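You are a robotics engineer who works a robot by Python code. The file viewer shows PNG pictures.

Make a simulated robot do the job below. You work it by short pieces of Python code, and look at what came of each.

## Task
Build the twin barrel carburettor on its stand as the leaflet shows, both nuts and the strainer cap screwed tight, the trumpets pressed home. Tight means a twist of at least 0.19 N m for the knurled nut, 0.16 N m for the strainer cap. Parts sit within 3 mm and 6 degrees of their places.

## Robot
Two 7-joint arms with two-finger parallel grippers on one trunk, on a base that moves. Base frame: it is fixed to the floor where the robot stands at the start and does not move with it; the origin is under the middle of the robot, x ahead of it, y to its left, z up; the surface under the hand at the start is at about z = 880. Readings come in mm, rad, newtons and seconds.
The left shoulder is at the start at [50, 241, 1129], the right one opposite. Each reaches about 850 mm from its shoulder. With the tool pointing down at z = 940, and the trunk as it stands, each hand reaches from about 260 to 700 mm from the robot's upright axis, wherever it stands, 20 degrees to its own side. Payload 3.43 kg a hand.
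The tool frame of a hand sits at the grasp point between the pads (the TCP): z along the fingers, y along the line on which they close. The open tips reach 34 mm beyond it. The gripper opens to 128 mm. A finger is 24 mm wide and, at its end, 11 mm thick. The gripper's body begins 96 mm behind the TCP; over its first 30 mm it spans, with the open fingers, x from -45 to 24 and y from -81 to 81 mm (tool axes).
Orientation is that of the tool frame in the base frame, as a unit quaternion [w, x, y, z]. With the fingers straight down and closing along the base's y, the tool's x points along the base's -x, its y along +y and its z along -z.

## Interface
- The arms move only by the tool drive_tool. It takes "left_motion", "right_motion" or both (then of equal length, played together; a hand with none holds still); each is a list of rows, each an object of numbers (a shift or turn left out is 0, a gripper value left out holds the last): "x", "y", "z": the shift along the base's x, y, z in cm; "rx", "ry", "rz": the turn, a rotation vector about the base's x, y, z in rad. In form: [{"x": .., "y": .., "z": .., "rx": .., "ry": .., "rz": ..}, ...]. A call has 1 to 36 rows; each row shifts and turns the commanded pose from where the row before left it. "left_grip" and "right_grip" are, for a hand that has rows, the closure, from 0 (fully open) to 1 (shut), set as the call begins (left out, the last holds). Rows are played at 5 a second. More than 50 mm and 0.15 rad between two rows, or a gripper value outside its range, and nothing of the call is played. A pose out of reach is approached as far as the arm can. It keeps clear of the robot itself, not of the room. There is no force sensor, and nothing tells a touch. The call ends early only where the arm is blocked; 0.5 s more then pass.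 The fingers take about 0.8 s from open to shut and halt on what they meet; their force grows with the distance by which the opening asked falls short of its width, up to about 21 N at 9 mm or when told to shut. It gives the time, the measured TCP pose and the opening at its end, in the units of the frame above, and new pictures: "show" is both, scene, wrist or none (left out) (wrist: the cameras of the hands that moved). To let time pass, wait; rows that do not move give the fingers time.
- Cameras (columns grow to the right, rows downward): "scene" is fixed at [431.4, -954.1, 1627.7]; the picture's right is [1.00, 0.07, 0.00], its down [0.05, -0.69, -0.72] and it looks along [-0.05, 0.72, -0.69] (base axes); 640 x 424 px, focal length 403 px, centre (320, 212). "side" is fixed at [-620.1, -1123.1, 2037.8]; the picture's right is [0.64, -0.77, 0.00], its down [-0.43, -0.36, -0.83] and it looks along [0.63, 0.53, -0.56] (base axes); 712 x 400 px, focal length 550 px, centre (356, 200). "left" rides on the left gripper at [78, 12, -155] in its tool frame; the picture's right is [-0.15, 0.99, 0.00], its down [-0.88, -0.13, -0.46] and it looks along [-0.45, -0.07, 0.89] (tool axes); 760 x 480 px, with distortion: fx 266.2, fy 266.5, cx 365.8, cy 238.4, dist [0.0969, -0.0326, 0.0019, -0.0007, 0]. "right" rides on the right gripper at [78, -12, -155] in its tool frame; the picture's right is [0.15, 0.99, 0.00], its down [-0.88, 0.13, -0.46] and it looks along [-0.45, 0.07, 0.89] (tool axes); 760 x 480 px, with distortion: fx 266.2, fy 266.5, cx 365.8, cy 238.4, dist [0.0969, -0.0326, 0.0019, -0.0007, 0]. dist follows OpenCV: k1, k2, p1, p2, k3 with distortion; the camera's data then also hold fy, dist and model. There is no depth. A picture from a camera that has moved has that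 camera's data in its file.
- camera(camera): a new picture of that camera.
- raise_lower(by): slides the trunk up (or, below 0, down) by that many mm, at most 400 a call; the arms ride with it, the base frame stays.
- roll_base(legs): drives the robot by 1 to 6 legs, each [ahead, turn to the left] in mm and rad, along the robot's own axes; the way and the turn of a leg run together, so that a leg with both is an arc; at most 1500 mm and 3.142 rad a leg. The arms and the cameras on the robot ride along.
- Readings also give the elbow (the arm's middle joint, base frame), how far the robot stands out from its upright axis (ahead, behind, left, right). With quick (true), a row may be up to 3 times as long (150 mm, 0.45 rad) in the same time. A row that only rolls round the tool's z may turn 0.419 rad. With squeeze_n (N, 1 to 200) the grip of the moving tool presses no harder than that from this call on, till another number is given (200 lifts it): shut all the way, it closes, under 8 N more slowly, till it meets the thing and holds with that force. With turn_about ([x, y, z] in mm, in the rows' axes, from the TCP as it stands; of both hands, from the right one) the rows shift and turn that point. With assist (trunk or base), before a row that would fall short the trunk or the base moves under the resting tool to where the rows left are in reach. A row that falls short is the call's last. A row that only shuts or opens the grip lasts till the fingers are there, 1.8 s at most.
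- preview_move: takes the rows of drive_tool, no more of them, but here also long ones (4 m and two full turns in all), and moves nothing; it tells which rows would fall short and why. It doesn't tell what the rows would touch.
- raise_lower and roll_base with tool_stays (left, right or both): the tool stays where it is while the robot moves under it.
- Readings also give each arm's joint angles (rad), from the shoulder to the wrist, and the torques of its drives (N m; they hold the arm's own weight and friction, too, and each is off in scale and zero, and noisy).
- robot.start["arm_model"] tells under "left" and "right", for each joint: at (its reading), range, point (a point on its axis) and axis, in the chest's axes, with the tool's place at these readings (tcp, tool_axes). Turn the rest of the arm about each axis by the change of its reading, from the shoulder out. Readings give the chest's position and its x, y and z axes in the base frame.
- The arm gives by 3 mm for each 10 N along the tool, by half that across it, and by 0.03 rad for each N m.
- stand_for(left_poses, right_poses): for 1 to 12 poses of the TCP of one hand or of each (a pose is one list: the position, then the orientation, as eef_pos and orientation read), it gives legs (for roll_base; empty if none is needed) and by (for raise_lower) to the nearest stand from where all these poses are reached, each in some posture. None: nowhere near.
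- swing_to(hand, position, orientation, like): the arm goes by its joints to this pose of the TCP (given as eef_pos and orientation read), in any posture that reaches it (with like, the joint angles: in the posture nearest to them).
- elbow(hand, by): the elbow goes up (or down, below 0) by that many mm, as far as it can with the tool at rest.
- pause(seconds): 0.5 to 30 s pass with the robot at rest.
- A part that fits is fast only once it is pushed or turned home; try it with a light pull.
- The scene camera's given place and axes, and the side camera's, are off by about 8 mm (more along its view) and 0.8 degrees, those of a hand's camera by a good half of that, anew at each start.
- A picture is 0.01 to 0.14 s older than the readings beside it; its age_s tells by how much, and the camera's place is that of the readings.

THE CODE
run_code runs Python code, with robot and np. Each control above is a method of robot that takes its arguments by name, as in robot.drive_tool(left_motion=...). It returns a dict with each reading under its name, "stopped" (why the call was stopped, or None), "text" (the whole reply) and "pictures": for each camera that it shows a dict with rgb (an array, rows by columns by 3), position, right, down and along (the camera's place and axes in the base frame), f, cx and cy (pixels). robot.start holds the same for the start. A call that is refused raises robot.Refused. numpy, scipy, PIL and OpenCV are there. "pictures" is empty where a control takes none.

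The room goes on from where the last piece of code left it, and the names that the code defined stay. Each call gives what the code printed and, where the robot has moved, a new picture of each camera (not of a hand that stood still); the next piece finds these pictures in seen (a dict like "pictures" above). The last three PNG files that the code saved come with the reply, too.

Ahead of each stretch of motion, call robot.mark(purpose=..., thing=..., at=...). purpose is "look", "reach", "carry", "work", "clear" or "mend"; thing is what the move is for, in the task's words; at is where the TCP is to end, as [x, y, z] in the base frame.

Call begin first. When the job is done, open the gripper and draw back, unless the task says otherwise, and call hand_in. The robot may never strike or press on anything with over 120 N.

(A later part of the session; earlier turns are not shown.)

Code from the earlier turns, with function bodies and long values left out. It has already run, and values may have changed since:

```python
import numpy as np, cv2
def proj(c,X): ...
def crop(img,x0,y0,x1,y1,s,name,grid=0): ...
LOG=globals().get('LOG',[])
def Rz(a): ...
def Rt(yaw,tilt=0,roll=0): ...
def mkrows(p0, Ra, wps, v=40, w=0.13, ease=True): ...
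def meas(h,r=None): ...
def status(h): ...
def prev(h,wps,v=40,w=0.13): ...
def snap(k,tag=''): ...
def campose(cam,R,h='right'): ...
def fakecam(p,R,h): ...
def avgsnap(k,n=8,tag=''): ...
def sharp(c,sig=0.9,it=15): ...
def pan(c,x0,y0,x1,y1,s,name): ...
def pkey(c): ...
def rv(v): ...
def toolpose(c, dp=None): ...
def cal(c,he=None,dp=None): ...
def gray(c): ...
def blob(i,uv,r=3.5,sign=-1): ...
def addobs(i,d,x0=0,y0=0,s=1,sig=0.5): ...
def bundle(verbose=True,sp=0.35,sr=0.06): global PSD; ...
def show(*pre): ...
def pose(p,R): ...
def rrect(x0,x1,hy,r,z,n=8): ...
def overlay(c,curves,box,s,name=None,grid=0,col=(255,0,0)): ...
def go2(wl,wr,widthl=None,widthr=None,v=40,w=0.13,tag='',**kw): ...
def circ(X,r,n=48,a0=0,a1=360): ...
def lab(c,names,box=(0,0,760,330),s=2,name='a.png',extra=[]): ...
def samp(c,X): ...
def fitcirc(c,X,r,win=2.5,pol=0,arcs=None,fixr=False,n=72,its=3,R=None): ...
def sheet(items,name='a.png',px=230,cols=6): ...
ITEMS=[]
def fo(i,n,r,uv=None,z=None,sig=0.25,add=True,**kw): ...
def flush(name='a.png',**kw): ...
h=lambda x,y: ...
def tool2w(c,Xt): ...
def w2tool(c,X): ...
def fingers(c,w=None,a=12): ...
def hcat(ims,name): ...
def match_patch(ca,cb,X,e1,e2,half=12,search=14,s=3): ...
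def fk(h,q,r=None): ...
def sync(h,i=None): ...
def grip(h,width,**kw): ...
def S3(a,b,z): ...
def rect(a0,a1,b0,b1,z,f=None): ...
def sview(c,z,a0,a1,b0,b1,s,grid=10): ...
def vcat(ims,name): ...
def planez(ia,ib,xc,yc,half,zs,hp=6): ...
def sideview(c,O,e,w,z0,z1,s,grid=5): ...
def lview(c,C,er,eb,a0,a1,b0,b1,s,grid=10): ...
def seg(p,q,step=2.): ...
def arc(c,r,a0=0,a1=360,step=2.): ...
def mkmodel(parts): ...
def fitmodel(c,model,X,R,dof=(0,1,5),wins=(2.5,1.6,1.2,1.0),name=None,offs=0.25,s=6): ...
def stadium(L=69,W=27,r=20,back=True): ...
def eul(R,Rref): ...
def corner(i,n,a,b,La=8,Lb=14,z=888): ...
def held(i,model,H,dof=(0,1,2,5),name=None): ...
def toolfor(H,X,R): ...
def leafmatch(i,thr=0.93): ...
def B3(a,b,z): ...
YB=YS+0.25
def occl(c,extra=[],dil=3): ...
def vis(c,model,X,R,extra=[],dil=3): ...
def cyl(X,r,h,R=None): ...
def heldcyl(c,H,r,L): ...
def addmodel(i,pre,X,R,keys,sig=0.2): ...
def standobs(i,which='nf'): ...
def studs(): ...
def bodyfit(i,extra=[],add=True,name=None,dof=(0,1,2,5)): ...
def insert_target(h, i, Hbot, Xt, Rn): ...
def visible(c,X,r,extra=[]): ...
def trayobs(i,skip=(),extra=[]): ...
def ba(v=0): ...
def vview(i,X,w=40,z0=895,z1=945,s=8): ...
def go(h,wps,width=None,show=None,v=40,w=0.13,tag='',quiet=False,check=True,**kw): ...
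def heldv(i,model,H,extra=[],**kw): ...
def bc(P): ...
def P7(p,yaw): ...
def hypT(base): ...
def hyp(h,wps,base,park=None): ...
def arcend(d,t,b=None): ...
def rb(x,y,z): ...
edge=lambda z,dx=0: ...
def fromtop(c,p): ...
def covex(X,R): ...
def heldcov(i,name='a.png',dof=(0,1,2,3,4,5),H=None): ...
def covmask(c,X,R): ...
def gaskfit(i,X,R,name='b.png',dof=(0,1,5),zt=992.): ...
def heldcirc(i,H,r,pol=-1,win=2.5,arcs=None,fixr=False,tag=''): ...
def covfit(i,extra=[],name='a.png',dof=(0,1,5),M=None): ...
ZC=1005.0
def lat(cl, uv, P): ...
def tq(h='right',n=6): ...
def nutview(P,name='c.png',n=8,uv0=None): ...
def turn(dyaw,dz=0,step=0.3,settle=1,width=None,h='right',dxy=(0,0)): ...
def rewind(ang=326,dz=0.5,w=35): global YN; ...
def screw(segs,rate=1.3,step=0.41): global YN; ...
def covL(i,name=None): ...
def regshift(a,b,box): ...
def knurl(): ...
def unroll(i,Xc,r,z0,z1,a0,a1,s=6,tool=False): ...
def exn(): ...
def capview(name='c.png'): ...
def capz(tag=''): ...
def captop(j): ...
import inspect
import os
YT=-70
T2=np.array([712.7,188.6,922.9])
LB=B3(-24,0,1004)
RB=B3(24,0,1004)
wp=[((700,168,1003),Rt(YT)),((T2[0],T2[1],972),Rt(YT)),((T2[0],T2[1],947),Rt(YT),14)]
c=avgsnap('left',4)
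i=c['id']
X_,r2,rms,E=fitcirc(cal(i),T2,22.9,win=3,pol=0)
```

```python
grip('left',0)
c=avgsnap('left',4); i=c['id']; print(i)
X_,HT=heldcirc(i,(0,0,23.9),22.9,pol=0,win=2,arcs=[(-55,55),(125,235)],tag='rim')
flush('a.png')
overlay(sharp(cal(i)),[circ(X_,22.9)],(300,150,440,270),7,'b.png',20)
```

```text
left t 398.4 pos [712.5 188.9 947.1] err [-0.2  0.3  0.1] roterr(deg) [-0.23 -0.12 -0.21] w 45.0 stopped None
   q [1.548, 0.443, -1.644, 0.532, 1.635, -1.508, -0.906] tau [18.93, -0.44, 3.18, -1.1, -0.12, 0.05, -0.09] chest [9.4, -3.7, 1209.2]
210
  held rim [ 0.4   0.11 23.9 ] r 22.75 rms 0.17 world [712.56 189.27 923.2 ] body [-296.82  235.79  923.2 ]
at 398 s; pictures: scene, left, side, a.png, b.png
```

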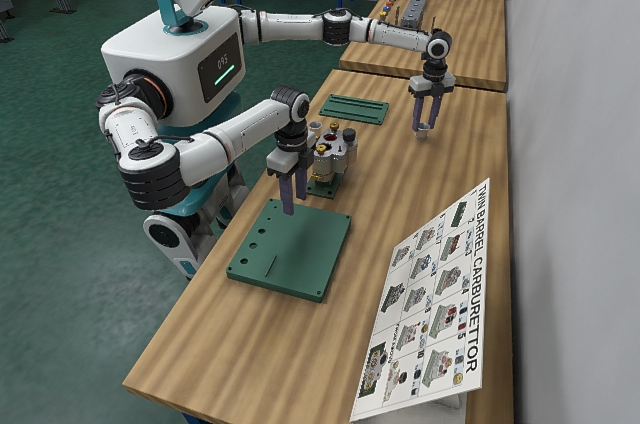

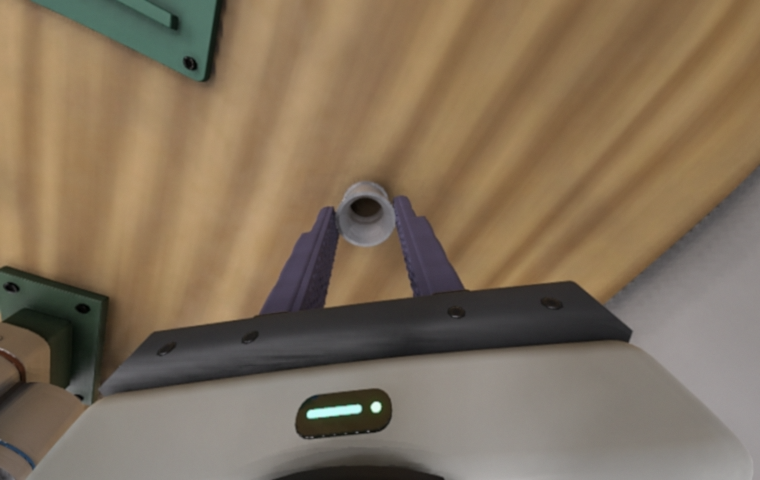

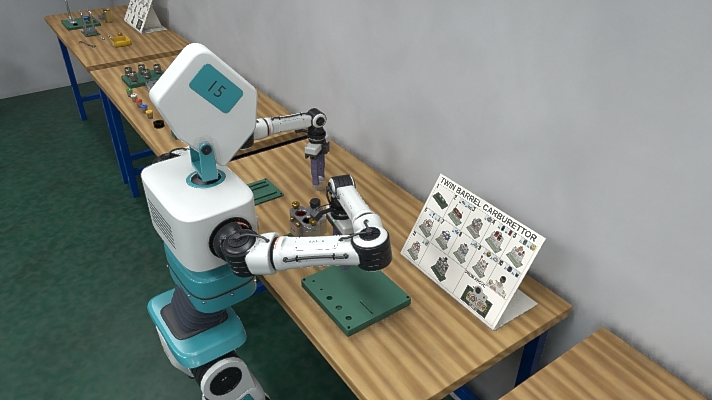

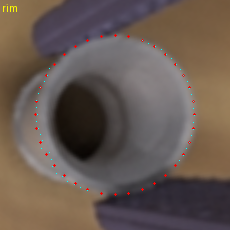

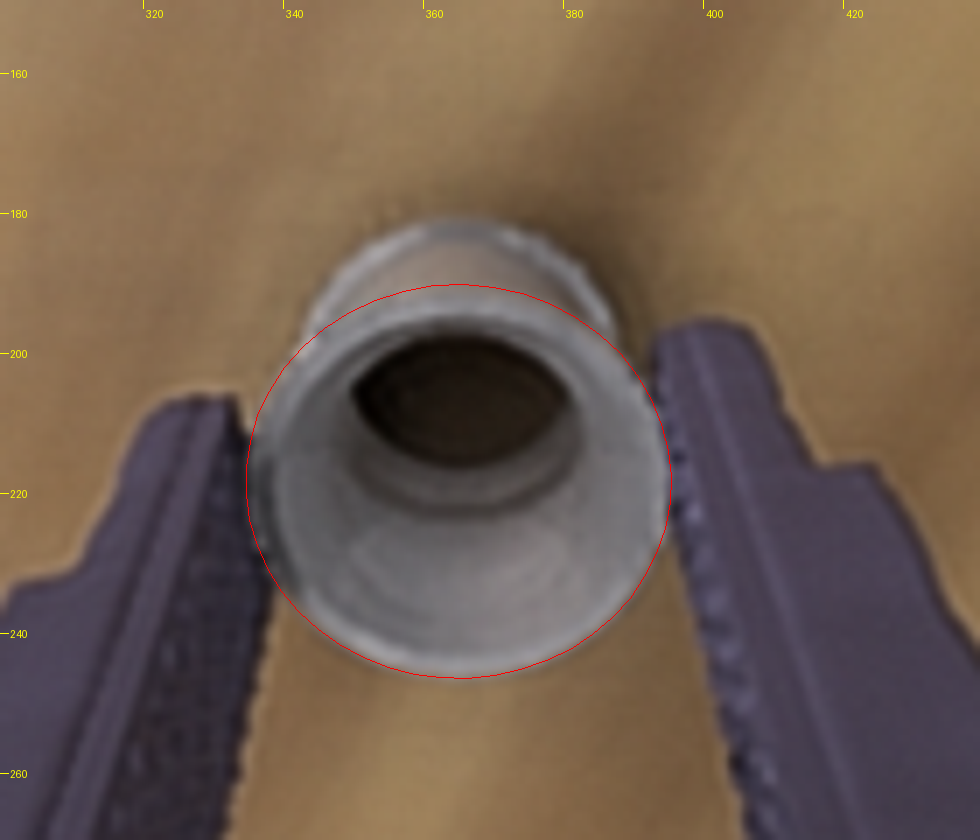

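```python
robot.mark(purpose='carry',thing='first trumpet to the left barrel',at=[float(LB[0]),float(LB[1]),1066.])
P=B3(-23.3,0.4,1099)
go('left',[((710,187,985),Rt(YT),25),((670,165,1050),Rt(YT)),((590,115,1105),Rt(YT)),((470,35,1124),Rt(YT)),((P[0]+4,P[1]+4,1120),Rt(YT),32),(P,Rt(YT),12),(P,Rt(YT))])
c=avgsnap('left',6); i=c['id']; print(i); cr=avgsnap('right',6); print(cr['id'])
X_,HT2=heldcirc(i,HT,22.8,pol=0,win=2,arcs=[(-55,55),(125,235)],tag='rim')
flush('a.png')
overlay(sharp(cal(i)),[circ(X_,22.9),circ(LB,18.3),circ(RB,18.3),circ(B3(-58,0,1025),13)],(280,110,460,290),6,'b.png',20)
overlay(sharp(cal(cr['id'])),[circ(LB,18.3),circ(RB,18.3)],(600,150,760,370),5,'c.png',20)
```

```text
left t 402.0 pos [ 415.1  -16.6 1100.2] err [-0.08 -1.32  1.2 ] roterr(deg) [ 0.    0.   -0.05] w 45.0 stopped None
   q [1.916, 0.487, -1.562, 1.836, 1.911, -1.653, 0.368] tau [13.62, -0.15, 6.24, -2.3, -0.23, 0.1, 0.0] chest [9.5, -3.8, 1209.4]
211
212
  held rim [ 0.12 -0.31 23.9 ] r 22.52 rms 0.23 world [ 414.81  -16.6  1076.3 ] body [ -21.94    0.27 1076.3 ]
at 402 s; pictures: scene, left, side, a.png, b.png, c.png
```

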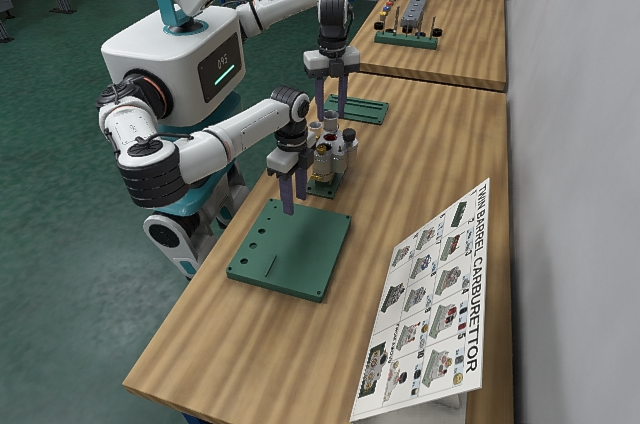

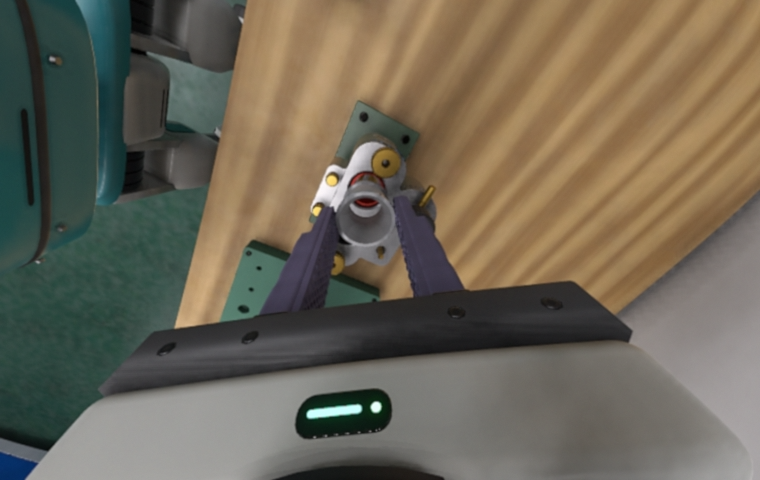

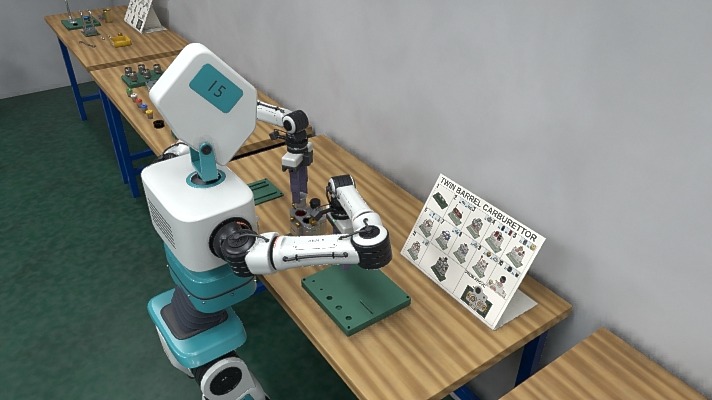

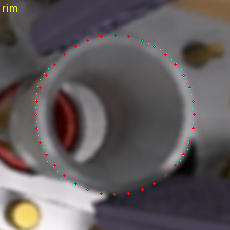

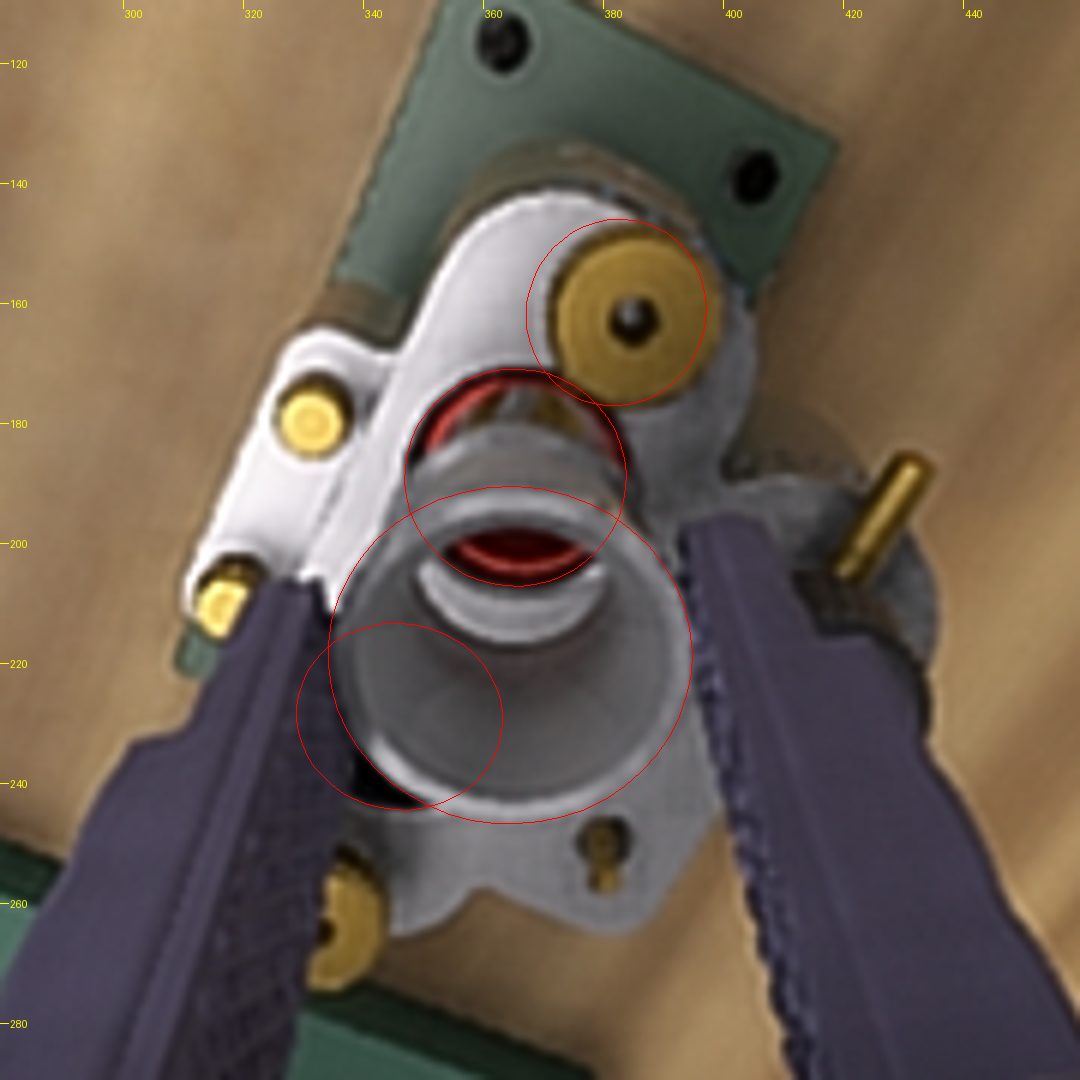

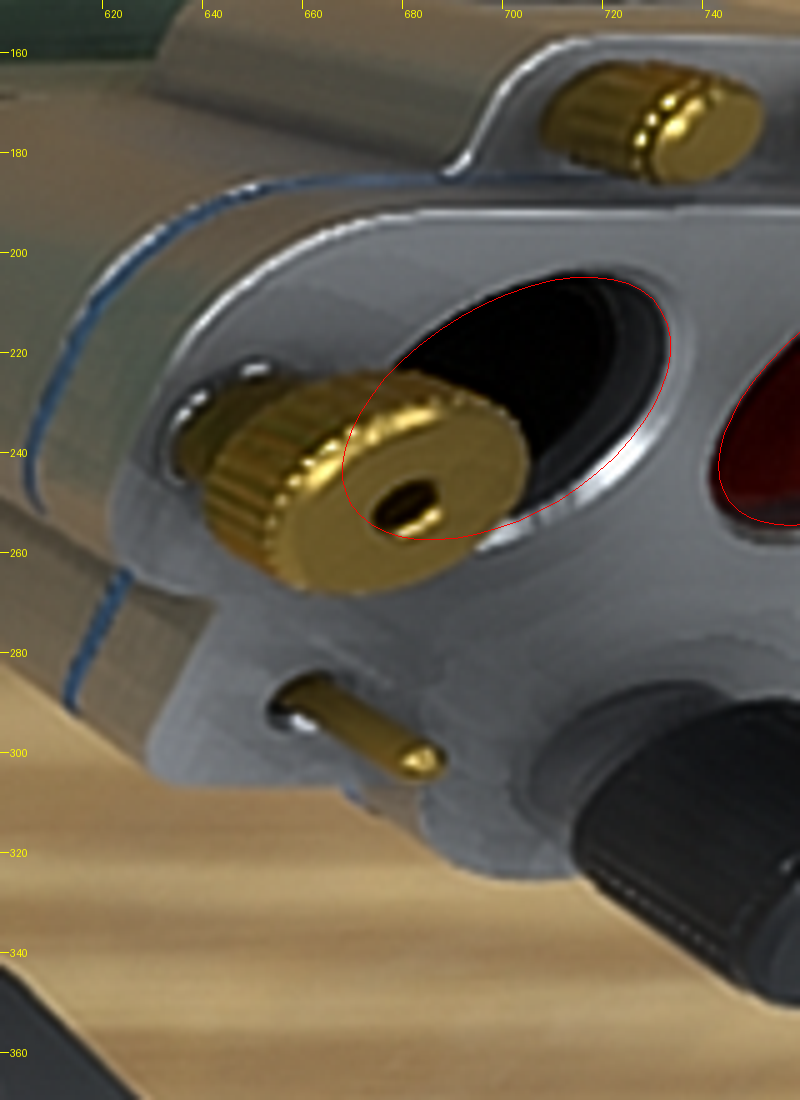

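```python
i=211; c=cal(i)
def trex(c,H=(0.3,0,23.9)): return [heldcyl(c,np.array(H,float),23.5,2),heldcyl(c,np.array(H,float),21.,38)]
def fingers(c,w):
    out=[]
    for s in(-1,1):
        out.append(tool2w(c,[[x,s*y,z] for x in(-13,13) for y in(w/2-1,w/2+13) for z in(-96,35)]))
        out.append(tool2w(c,[[x,s*y,z] for x in(-16,16) for y in(w/2-1,w/2+24) for z in(-96,5)]))
    return out
capx=[cyl(B3(-19.7,54.3,1040),18,36)]
Xc,Rc=covfit(i,extra=[cyl(B3(-57.5,2.5,1025),13.5,19),cyl(B3(58,-0.5,1025),13.5,19)]+capx+trex(LOG[i])+fingers(LOG[i],45),name='a.png',dof=(0,1,2,5))
print('ZC',ZC)
for sgn in(-1,1):
    Pb=Xc+Rc@np.array([24*sgn,0,0]); print('barrel',Pb,bc(Pb),'tool',w2tool(LOG[i],Pb))
Xn,rn,rms,E=fitcirc(c,B3(-57.5,2.5,1025),12,win=3,pol=0); ITEMS.append((c,Xn,rn,E,'nut')); print('nut',bc(Xn),rn,rms)
for z in (1004,):
    Xb,rb,rms,E=fitcirc(c,B3(-24,0,z),18.3,win=2,pol=1,arcs=[(105,170),(255,325)]); ITEMS.append((c,Xb,rb,E,'barrel')); print('barrel',bc(Xb),rb,rms,w2tool(LOG[i],Xb))
flush('b.png',px=400)
ims=[crop(sharp(cal(k))['rgb'],325,165,405,255,7,'/workdir/tmp.jpg',10) for k in (210,211)]
hcat(ims,'c.png')
```

```text
fit med 0.12 px, ok 82/82, off [ 0.09 -0.16]
  cover [   0.48    0.91 1003.14] [ 0.    0.   -1.27]
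ZC 1005.0
barrel [ 416.24  -15.34 1003.14] [ -23.51    1.34 1003.14] tool [[ 0.88  1.32 97.07]]
barrel [ 403.2   -61.54 1003.14] [  24.48    0.48 1003.14] tool [[-38.18 -26.58  97.05]]
nut [ -59.21    2.39 1025.  ] 13.134737510065822 0.36493316214906507
barrel [ -24.25    0.51 1004.  ] 18.784153022332752 0.13432882513642266 [[ 1.96  1.05 96.2 ]]
at 402 s; pictures: a.png, b.png, c.png
```

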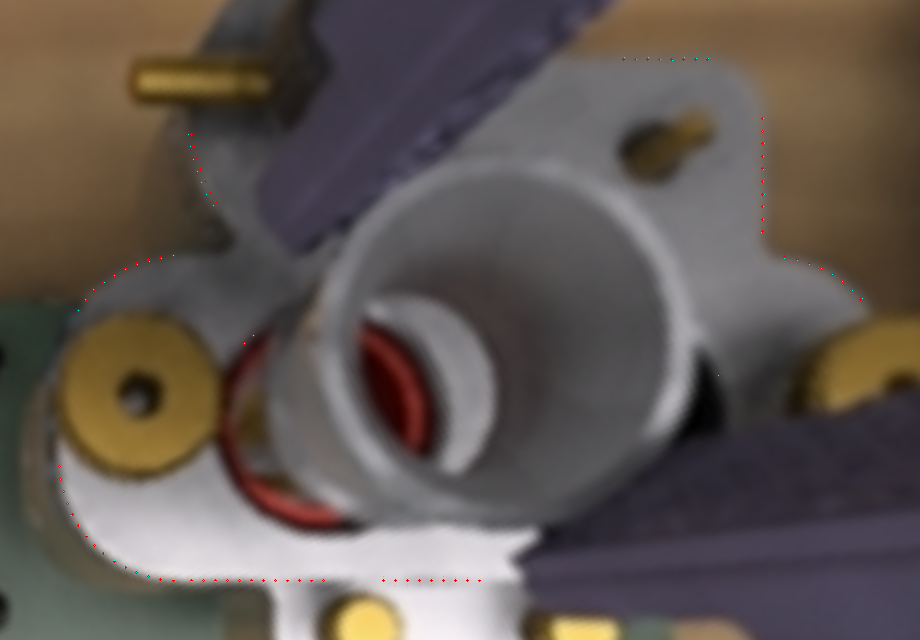

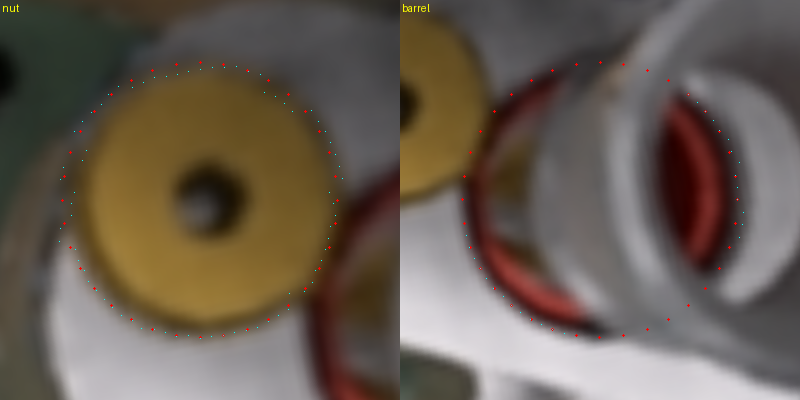

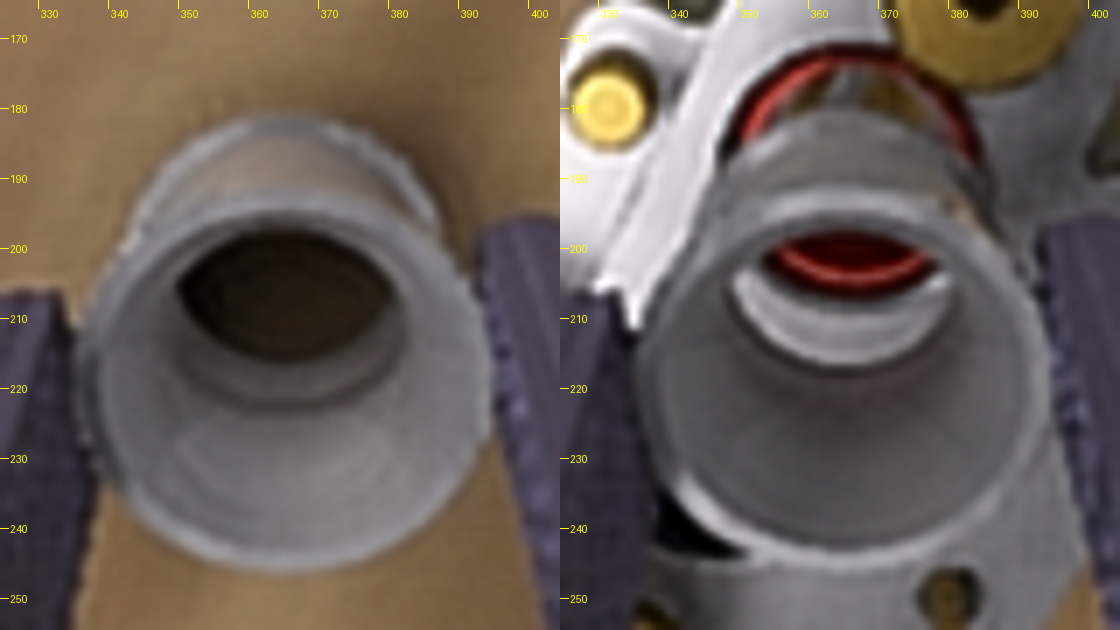

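```python
P=np.array([415.7,-14.9,1076.])
go('left',[(P,Rt(YT),8),(P,Rt(YT))])
c=avgsnap('left',6); i=c['id']; print(i); cr=avgsnap('right',6); print(cr['id'])
X_,HT2=heldcirc(i,HT,22.8,pol=0,win=2,arcs=[(-55,55),(125,235)],tag='rim'); ITEMS.clear()
Xc,Rc=covfit(i,extra=[cyl(B3(-58.5,2.5,1025),13.5,19),cyl(B3(58,-0.5,1025),13.5,19)]+capx+trex(LOG[i])+fingers(LOG[i],45),name='a.png',dof=(0,1,2,5))
Pb=Xc+Rc@np.array([-24,0,0]); print('barrel',Pb,bc(Pb),'tool',w2tool(LOG[i],Pb))
overlay(sharp(cal(i)),[circ(Pb,18.3)],(310,140,420,260),8,'b.png',20)
overlay(sharp(cal(cr['id'])),[circ(LB,18.3),circ(RB,18.3)],(660,170,760,320),7,'c.png',20)
```

```text
left t 402.9 pos [ 416.3  -15.5 1077.7] err [ 0.6 -0.6  1.7] roterr(deg) [ 0.    0.   -0.05] w 45.0 stopped None
   q [1.874, 0.499, -1.587, 1.866, 1.862, -1.616, 0.377] tau [13.67, -0.32, 6.3, -2.6, -0.19, 0.06, -0.14] chest [9.5, -3.7, 1209.4]
213
214
  held rim [ 0.2  -0.33 23.9 ] r 22.66 rms 0.21 world [ 415.94  -15.41 1053.8 ] body [ -23.37    1.06 1053.8 ]
   fit med 0.12 px, ok 81/81, off [ 0.21 -1.18]
  cover [   1.16    0.96 1004.06] [ 0.    0.   -1.28]
barrel [ 416.12  -16.01 1004.06] [ -22.83    1.39 1004.06] tool [[-0.45 -0.4  73.64]]
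at 403 s; pictures: scene, left, side, a.png, b.png, c.png
```

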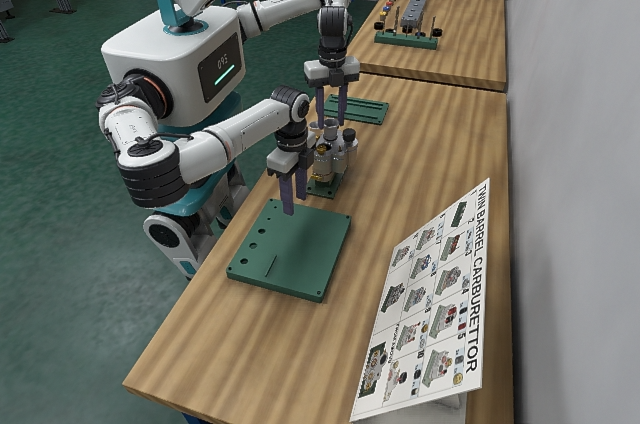

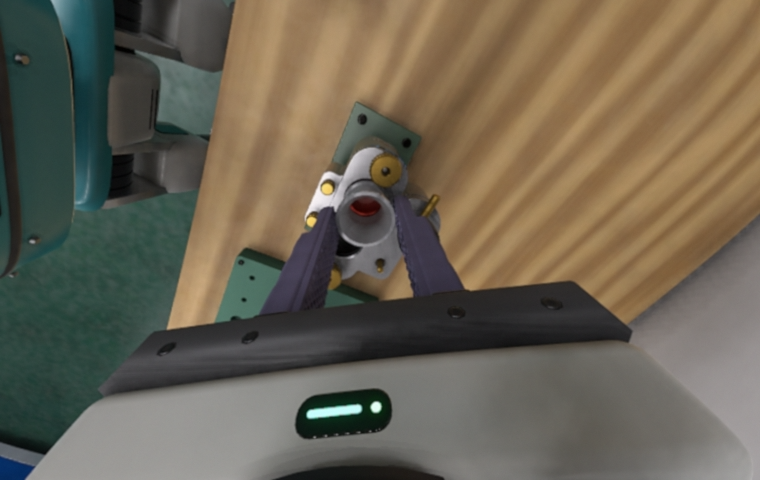

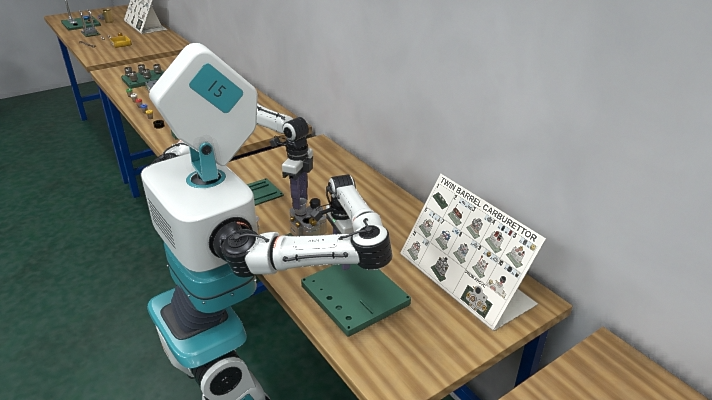

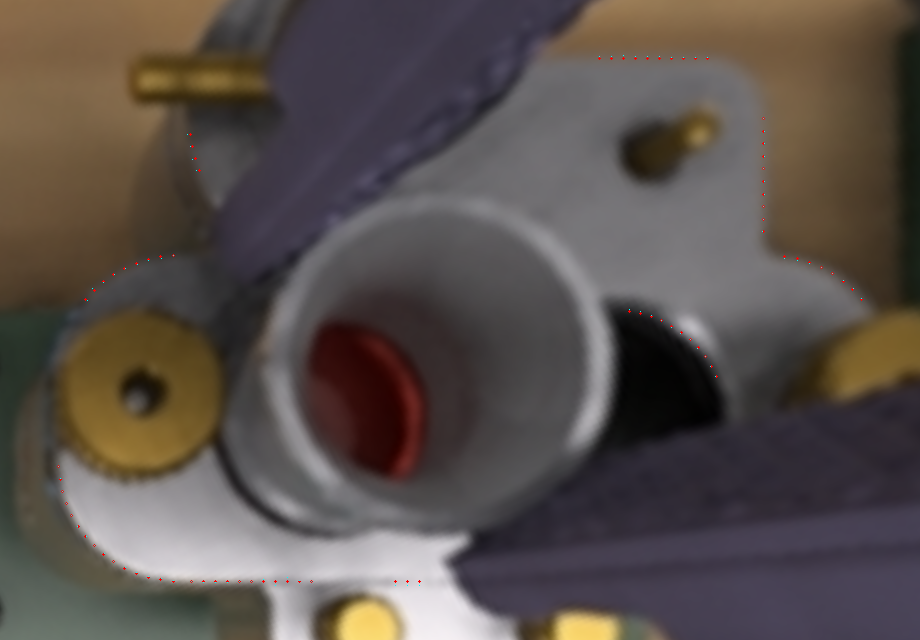

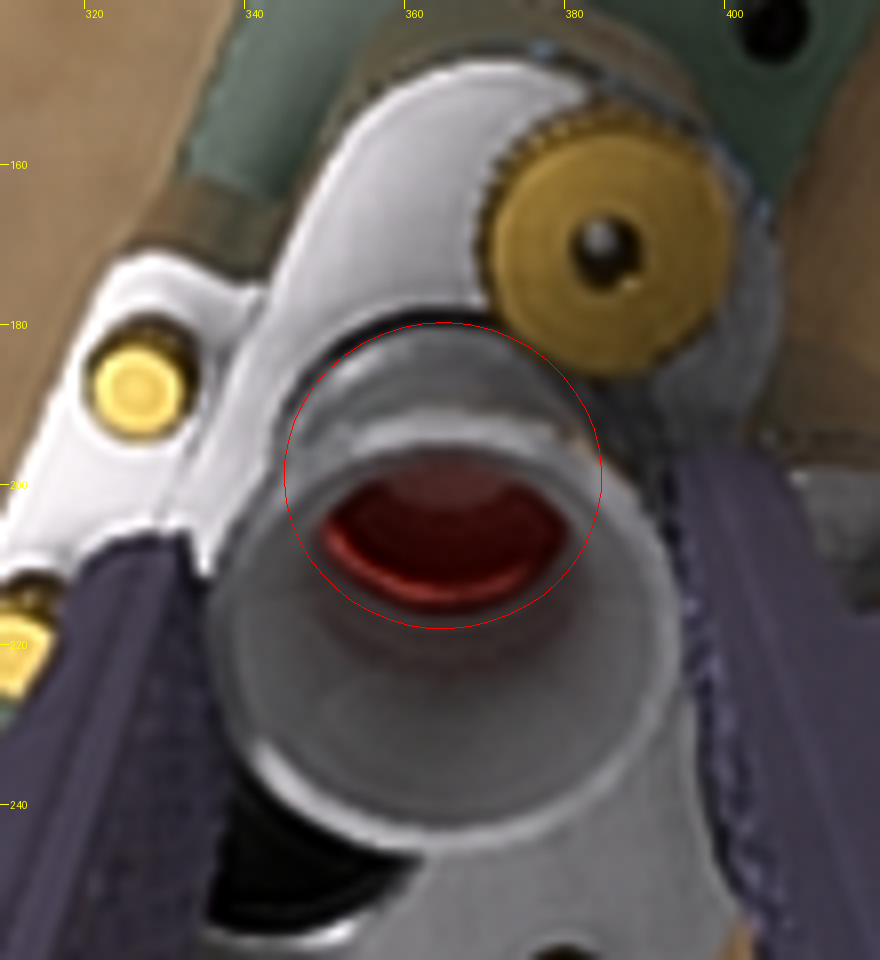

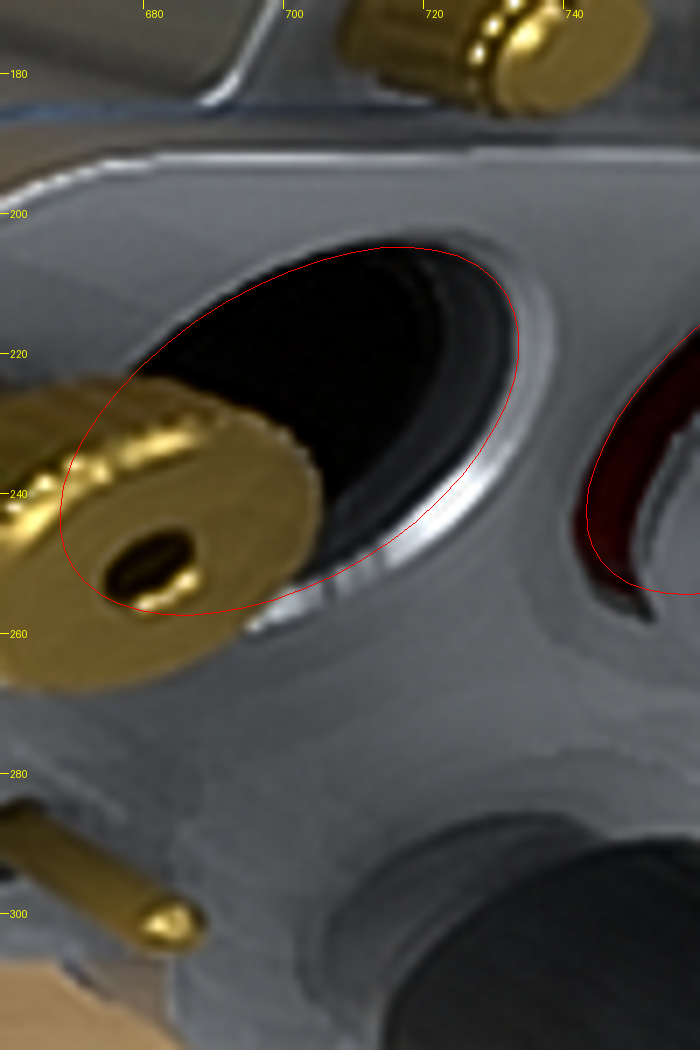

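```python
P=np.array([415.7,-15.2,1063.])
go('left',[(P,Rt(YT),4),(P,Rt(YT))])
def look(tag=''):
    global i,c,cr,Xc,Rc,Pb,HT2,Xr
    c=avgsnap('left',6); i=c['id']; cr=avgsnap('right',6); print('ids',i,cr['id'])
    Xr,HT2=heldcirc(i,HT,22.8,pol=0,win=2,arcs=[(-55,55),(125,235)],tag='rim'); ITEMS.clear()
    Xc,Rc=covfit(i,extra=[cyl(B3(-58.5,2.5,1025),13.5,19),cyl(B3(58,-0.5,1025),13.5,19)]+capx+trex(LOG[i])+fingers(LOG[i],45)+EXT,name='/workdir/tmp2.jpg',dof=(0,1,2,5))
    Pb=Xc+Rc@np.array([24*SG,0,0]); print('barrel',Pb,bc(Pb),'tool',w2tool(LOG[i],Pb))
    overlay(sharp(cal(i)),[],(310,140,420,260),8,'b.png',20)
    overlay(sharp(cal(cr['id'])),[],(660,170,760,320),7,'c.png',20)
SG=-1; EXT=[]
look()
```

```text
left t 404.1 pos [ 416.5  -15.3 1069.3] err [ 0.8 -0.1  6.3] roterr(deg) [-0.07 -0.09 -0.21] w 45.0 stopped None
   q [1.878, 0.497, -1.611, 1.869, 1.859, -1.593, 0.377] tau [10.2, -1.3, 3.32, -1.66, -0.77, 1.01, -0.09] chest [9.7, -4.3, 1206.8]
ids 215 216
  held rim [ 0.2  -0.04 23.9 ] r 22.94 rms 0.23 world [ 416.45  -15.08 1045.4 ] body [ -23.82    1.47 1045.4 ]
   fit med 0.10 px, ok 79/79, off [ 0.17 -1.16]
  cover [   0.76    1.25 1003.17] [ 0.    0.   -1.44]
barrel [ 416.57  -15.72 1003.17] [ -23.23    1.75 1003.17] tool [[-0.5  -0.28 66.13]]
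at 404 s; pictures: scene, left, side, b.png, c.png
```

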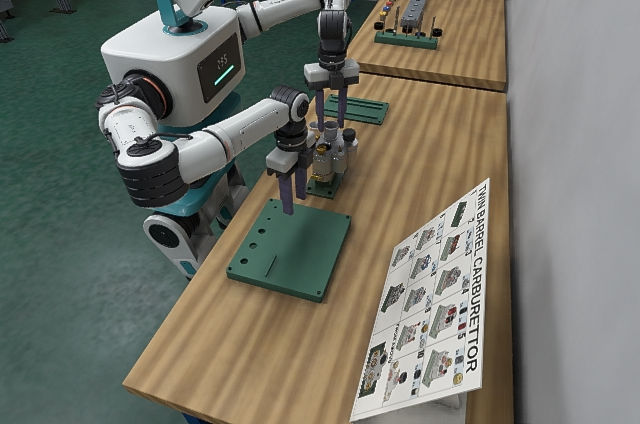

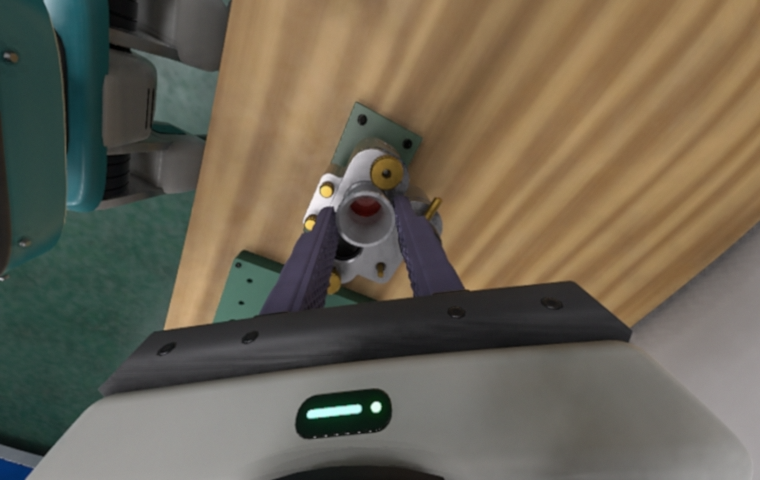

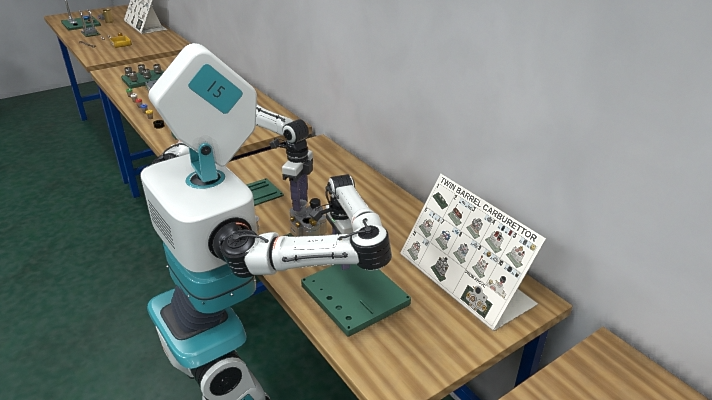

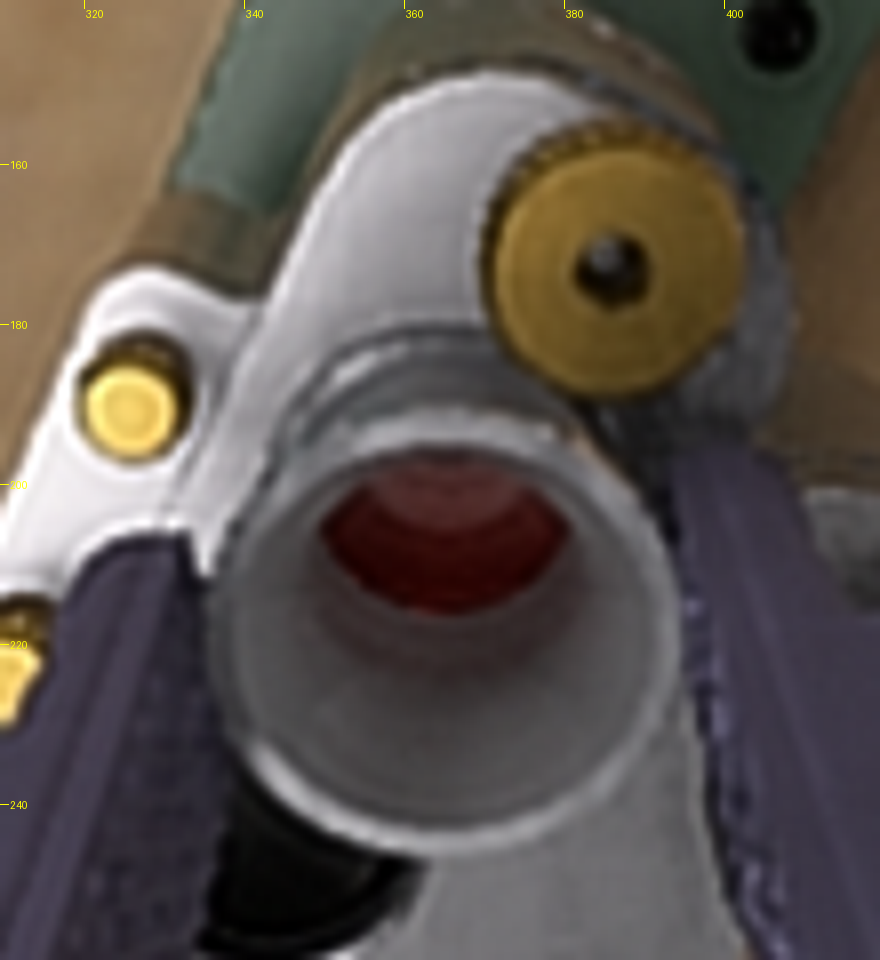

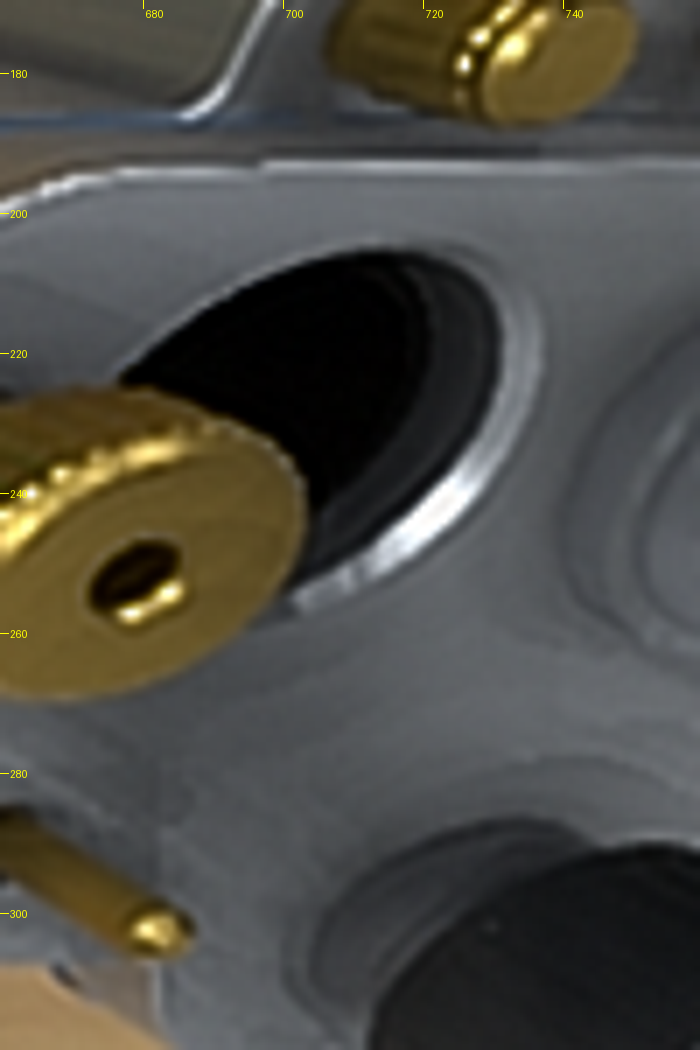

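```python
robot.mark(purpose='work',thing='press the first trumpet home',at=[float(LB[0]),float(LB[1]),1065.])
P=np.array([415.6,-15.2,1056.])
go('left',[(P,Rt(YT),2.4),(P,Rt(YT))])
look()
```

```text
left t 405.0 pos [ 415.2  -16.2 1062.6] err [-0.4 -1.   6.6] roterr(deg) [-0.23 -0.12 -0.05] w 45.0 stopped None
   q [1.866, 0.501, -1.618, 1.876, 1.845, -1.581, 0.38] tau [9.45, -1.62, 2.52, -1.37, -0.65, 0.27, -0.17] chest [9.7, -4.6, 1206.6]
ids 217 218
  held rim [ 0.31  0.04 23.9 ] r 21.98 rms 0.29 world [ 415.23  -15.92 1038.7 ] body [ -22.69    0.5  1038.7 ]
   fit med 0.11 px, ok 77/77, off [ 0.31 -1.08]
  cover [   1.28   -0.21 1002.25] [ 0.    0.   -1.41]
barrel [ 415.01  -15.84 1002.25] [ -22.71    0.27 1002.25] tool [[ 0.56 -0.26 60.35]]
at 405 s; pictures: scene, left, side, b.png, c.png
```

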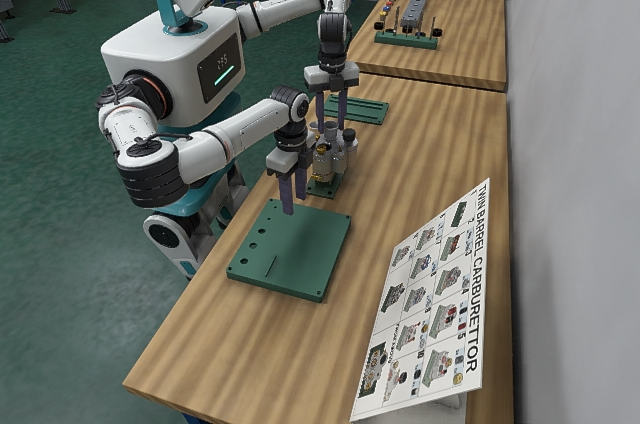

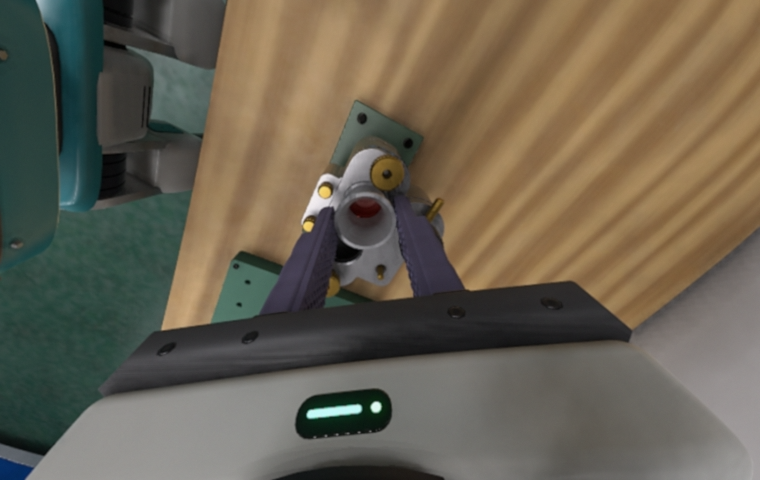

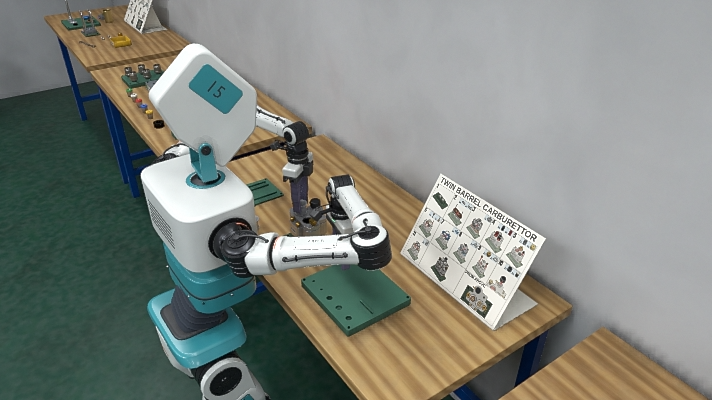

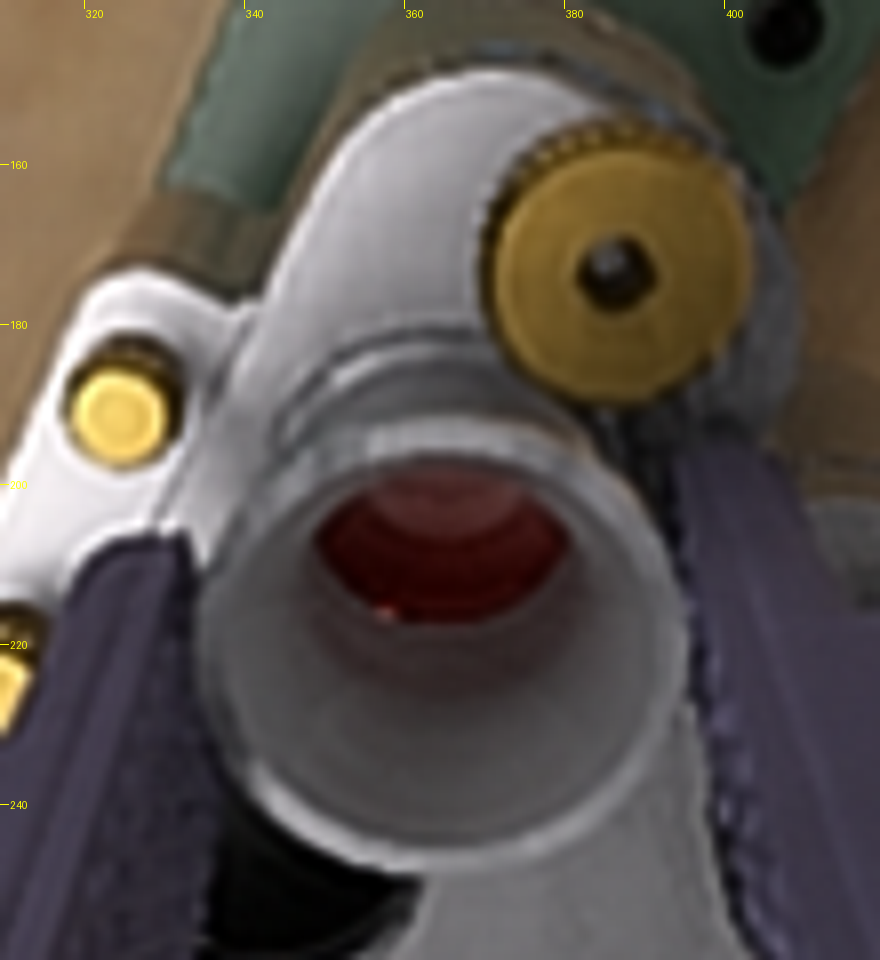

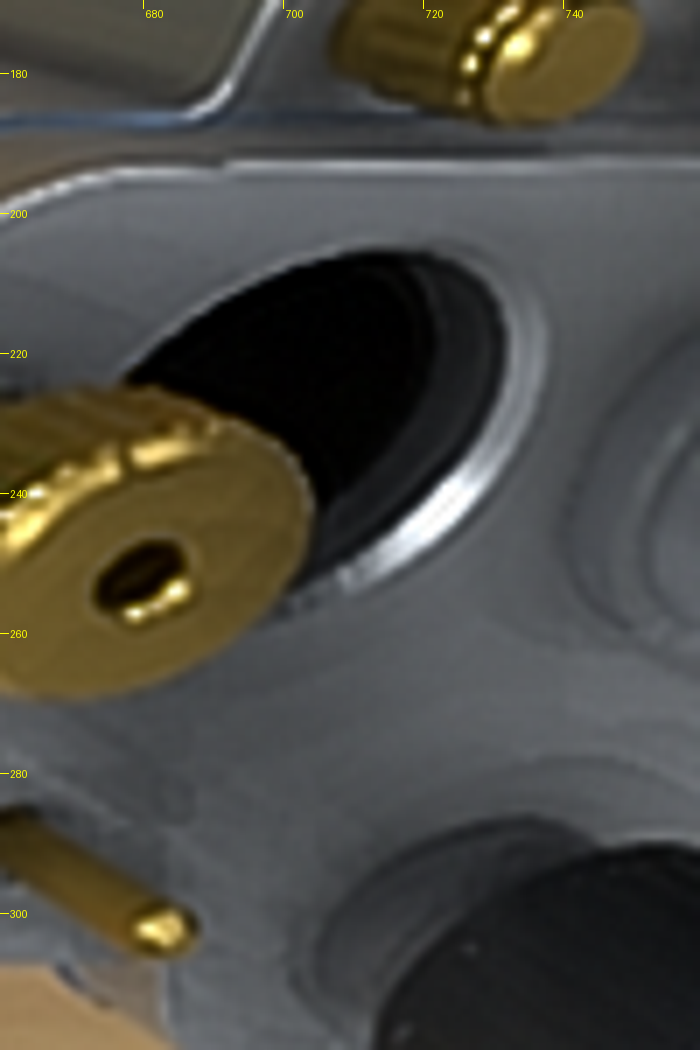

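```python
cr=cal(218); print(cr['position'])
# locate right barrel in this picture to tie the view
Xb,rb,rms,E=fitcirc(cr,B3(24,-0.5,1003),18.3,win=2.5,pol=1,arcs=[(20,200)],fixr=False); print(bc(Xb),rb,rms)
Xl=Xb+Rz(YB-1.3)@np.array([-48,0,0])
cur=[circ(Xb,rb),circ(Xl+[0,0,1],19.5)]
ims=[overlay(sharp(cr,0.8,20),[],(710,205,760,285),10,None,10),overlay(sharp(cr,0.8,20),cur+[circ(Xl+[0,0,1+h],20.5) for h in(3,6)],(710,205,760,285),10,None,10)]
hcat(ims,'a.png')
# profile of the second trumpet on the bench, from older pictures
T1=np.array([361.5,176.4,922.9])
ims=[]
for k in (206,211,213,217):
    uv=proj(cal(k),T1-[0,0,20])[0]; print(k,uv,cal(k)['position'])
ims=[vview(206,T1,w=35,z0=865,z1=945,s=9)]
hcat(ims,'b.png')
for k in (215,217):
    for z in (17,18,19,20,23.9):
        X_,r2,rms,E=fitcirc(cal(k),tool2w(LOG[k],[0.3,0,z])[0],22.8,win=1.6,pol=0,arcs=[(200,330)]+[(80,140)]); print(k,z,np.round(w2tool(LOG[k],X_),2),round(r2,2),round(rms,2))
```

```text
[ 266.78 -241.8  1161.75]
[  24.44   -0.39 1003.  ] 17.924229834463183 0.08322168648813918
206 [40.51 47.52] [ 654.02  186.57 1203.11]
211 [347.96 -48.87] [ 400.92   60.95 1262.02]
213 [345.53 -59.41] [ 402.25   61.9  1239.61]
217 [345.78 -70.78] [ 400.37   61.48 1224.3 ]
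215 17 [[ 1.42 -0.08 17.  ]] 20.53 0.12
215 18 [[ 1.14 -0.39 18.  ]] 20.58 0.13
215 19 [[ 2.11  0.34 19.  ]] 22.19 0.21
215 20 [[ 1.77  0.19 20.  ]] 22.35 0.18
215 23.9 [[ 0.11 -0.03 23.9 ]] 22.82 0.2
217 17 [[ 1.59 -0.01 17.  ]] 22.74 0.21
217 18 [[ 1.15 -0.04 18.  ]] 22.89 0.22
217 19 [[ 0.72 -0.11 19.  ]] 23.01 0.23
217 20 [[ 0.31 -0.18 20.  ]] 23.12 0.23
217 23.9 [[ 0.21  0.28 23.9 ]] 21.97 0.21
at 405 s; pictures: a.png, b.png
```

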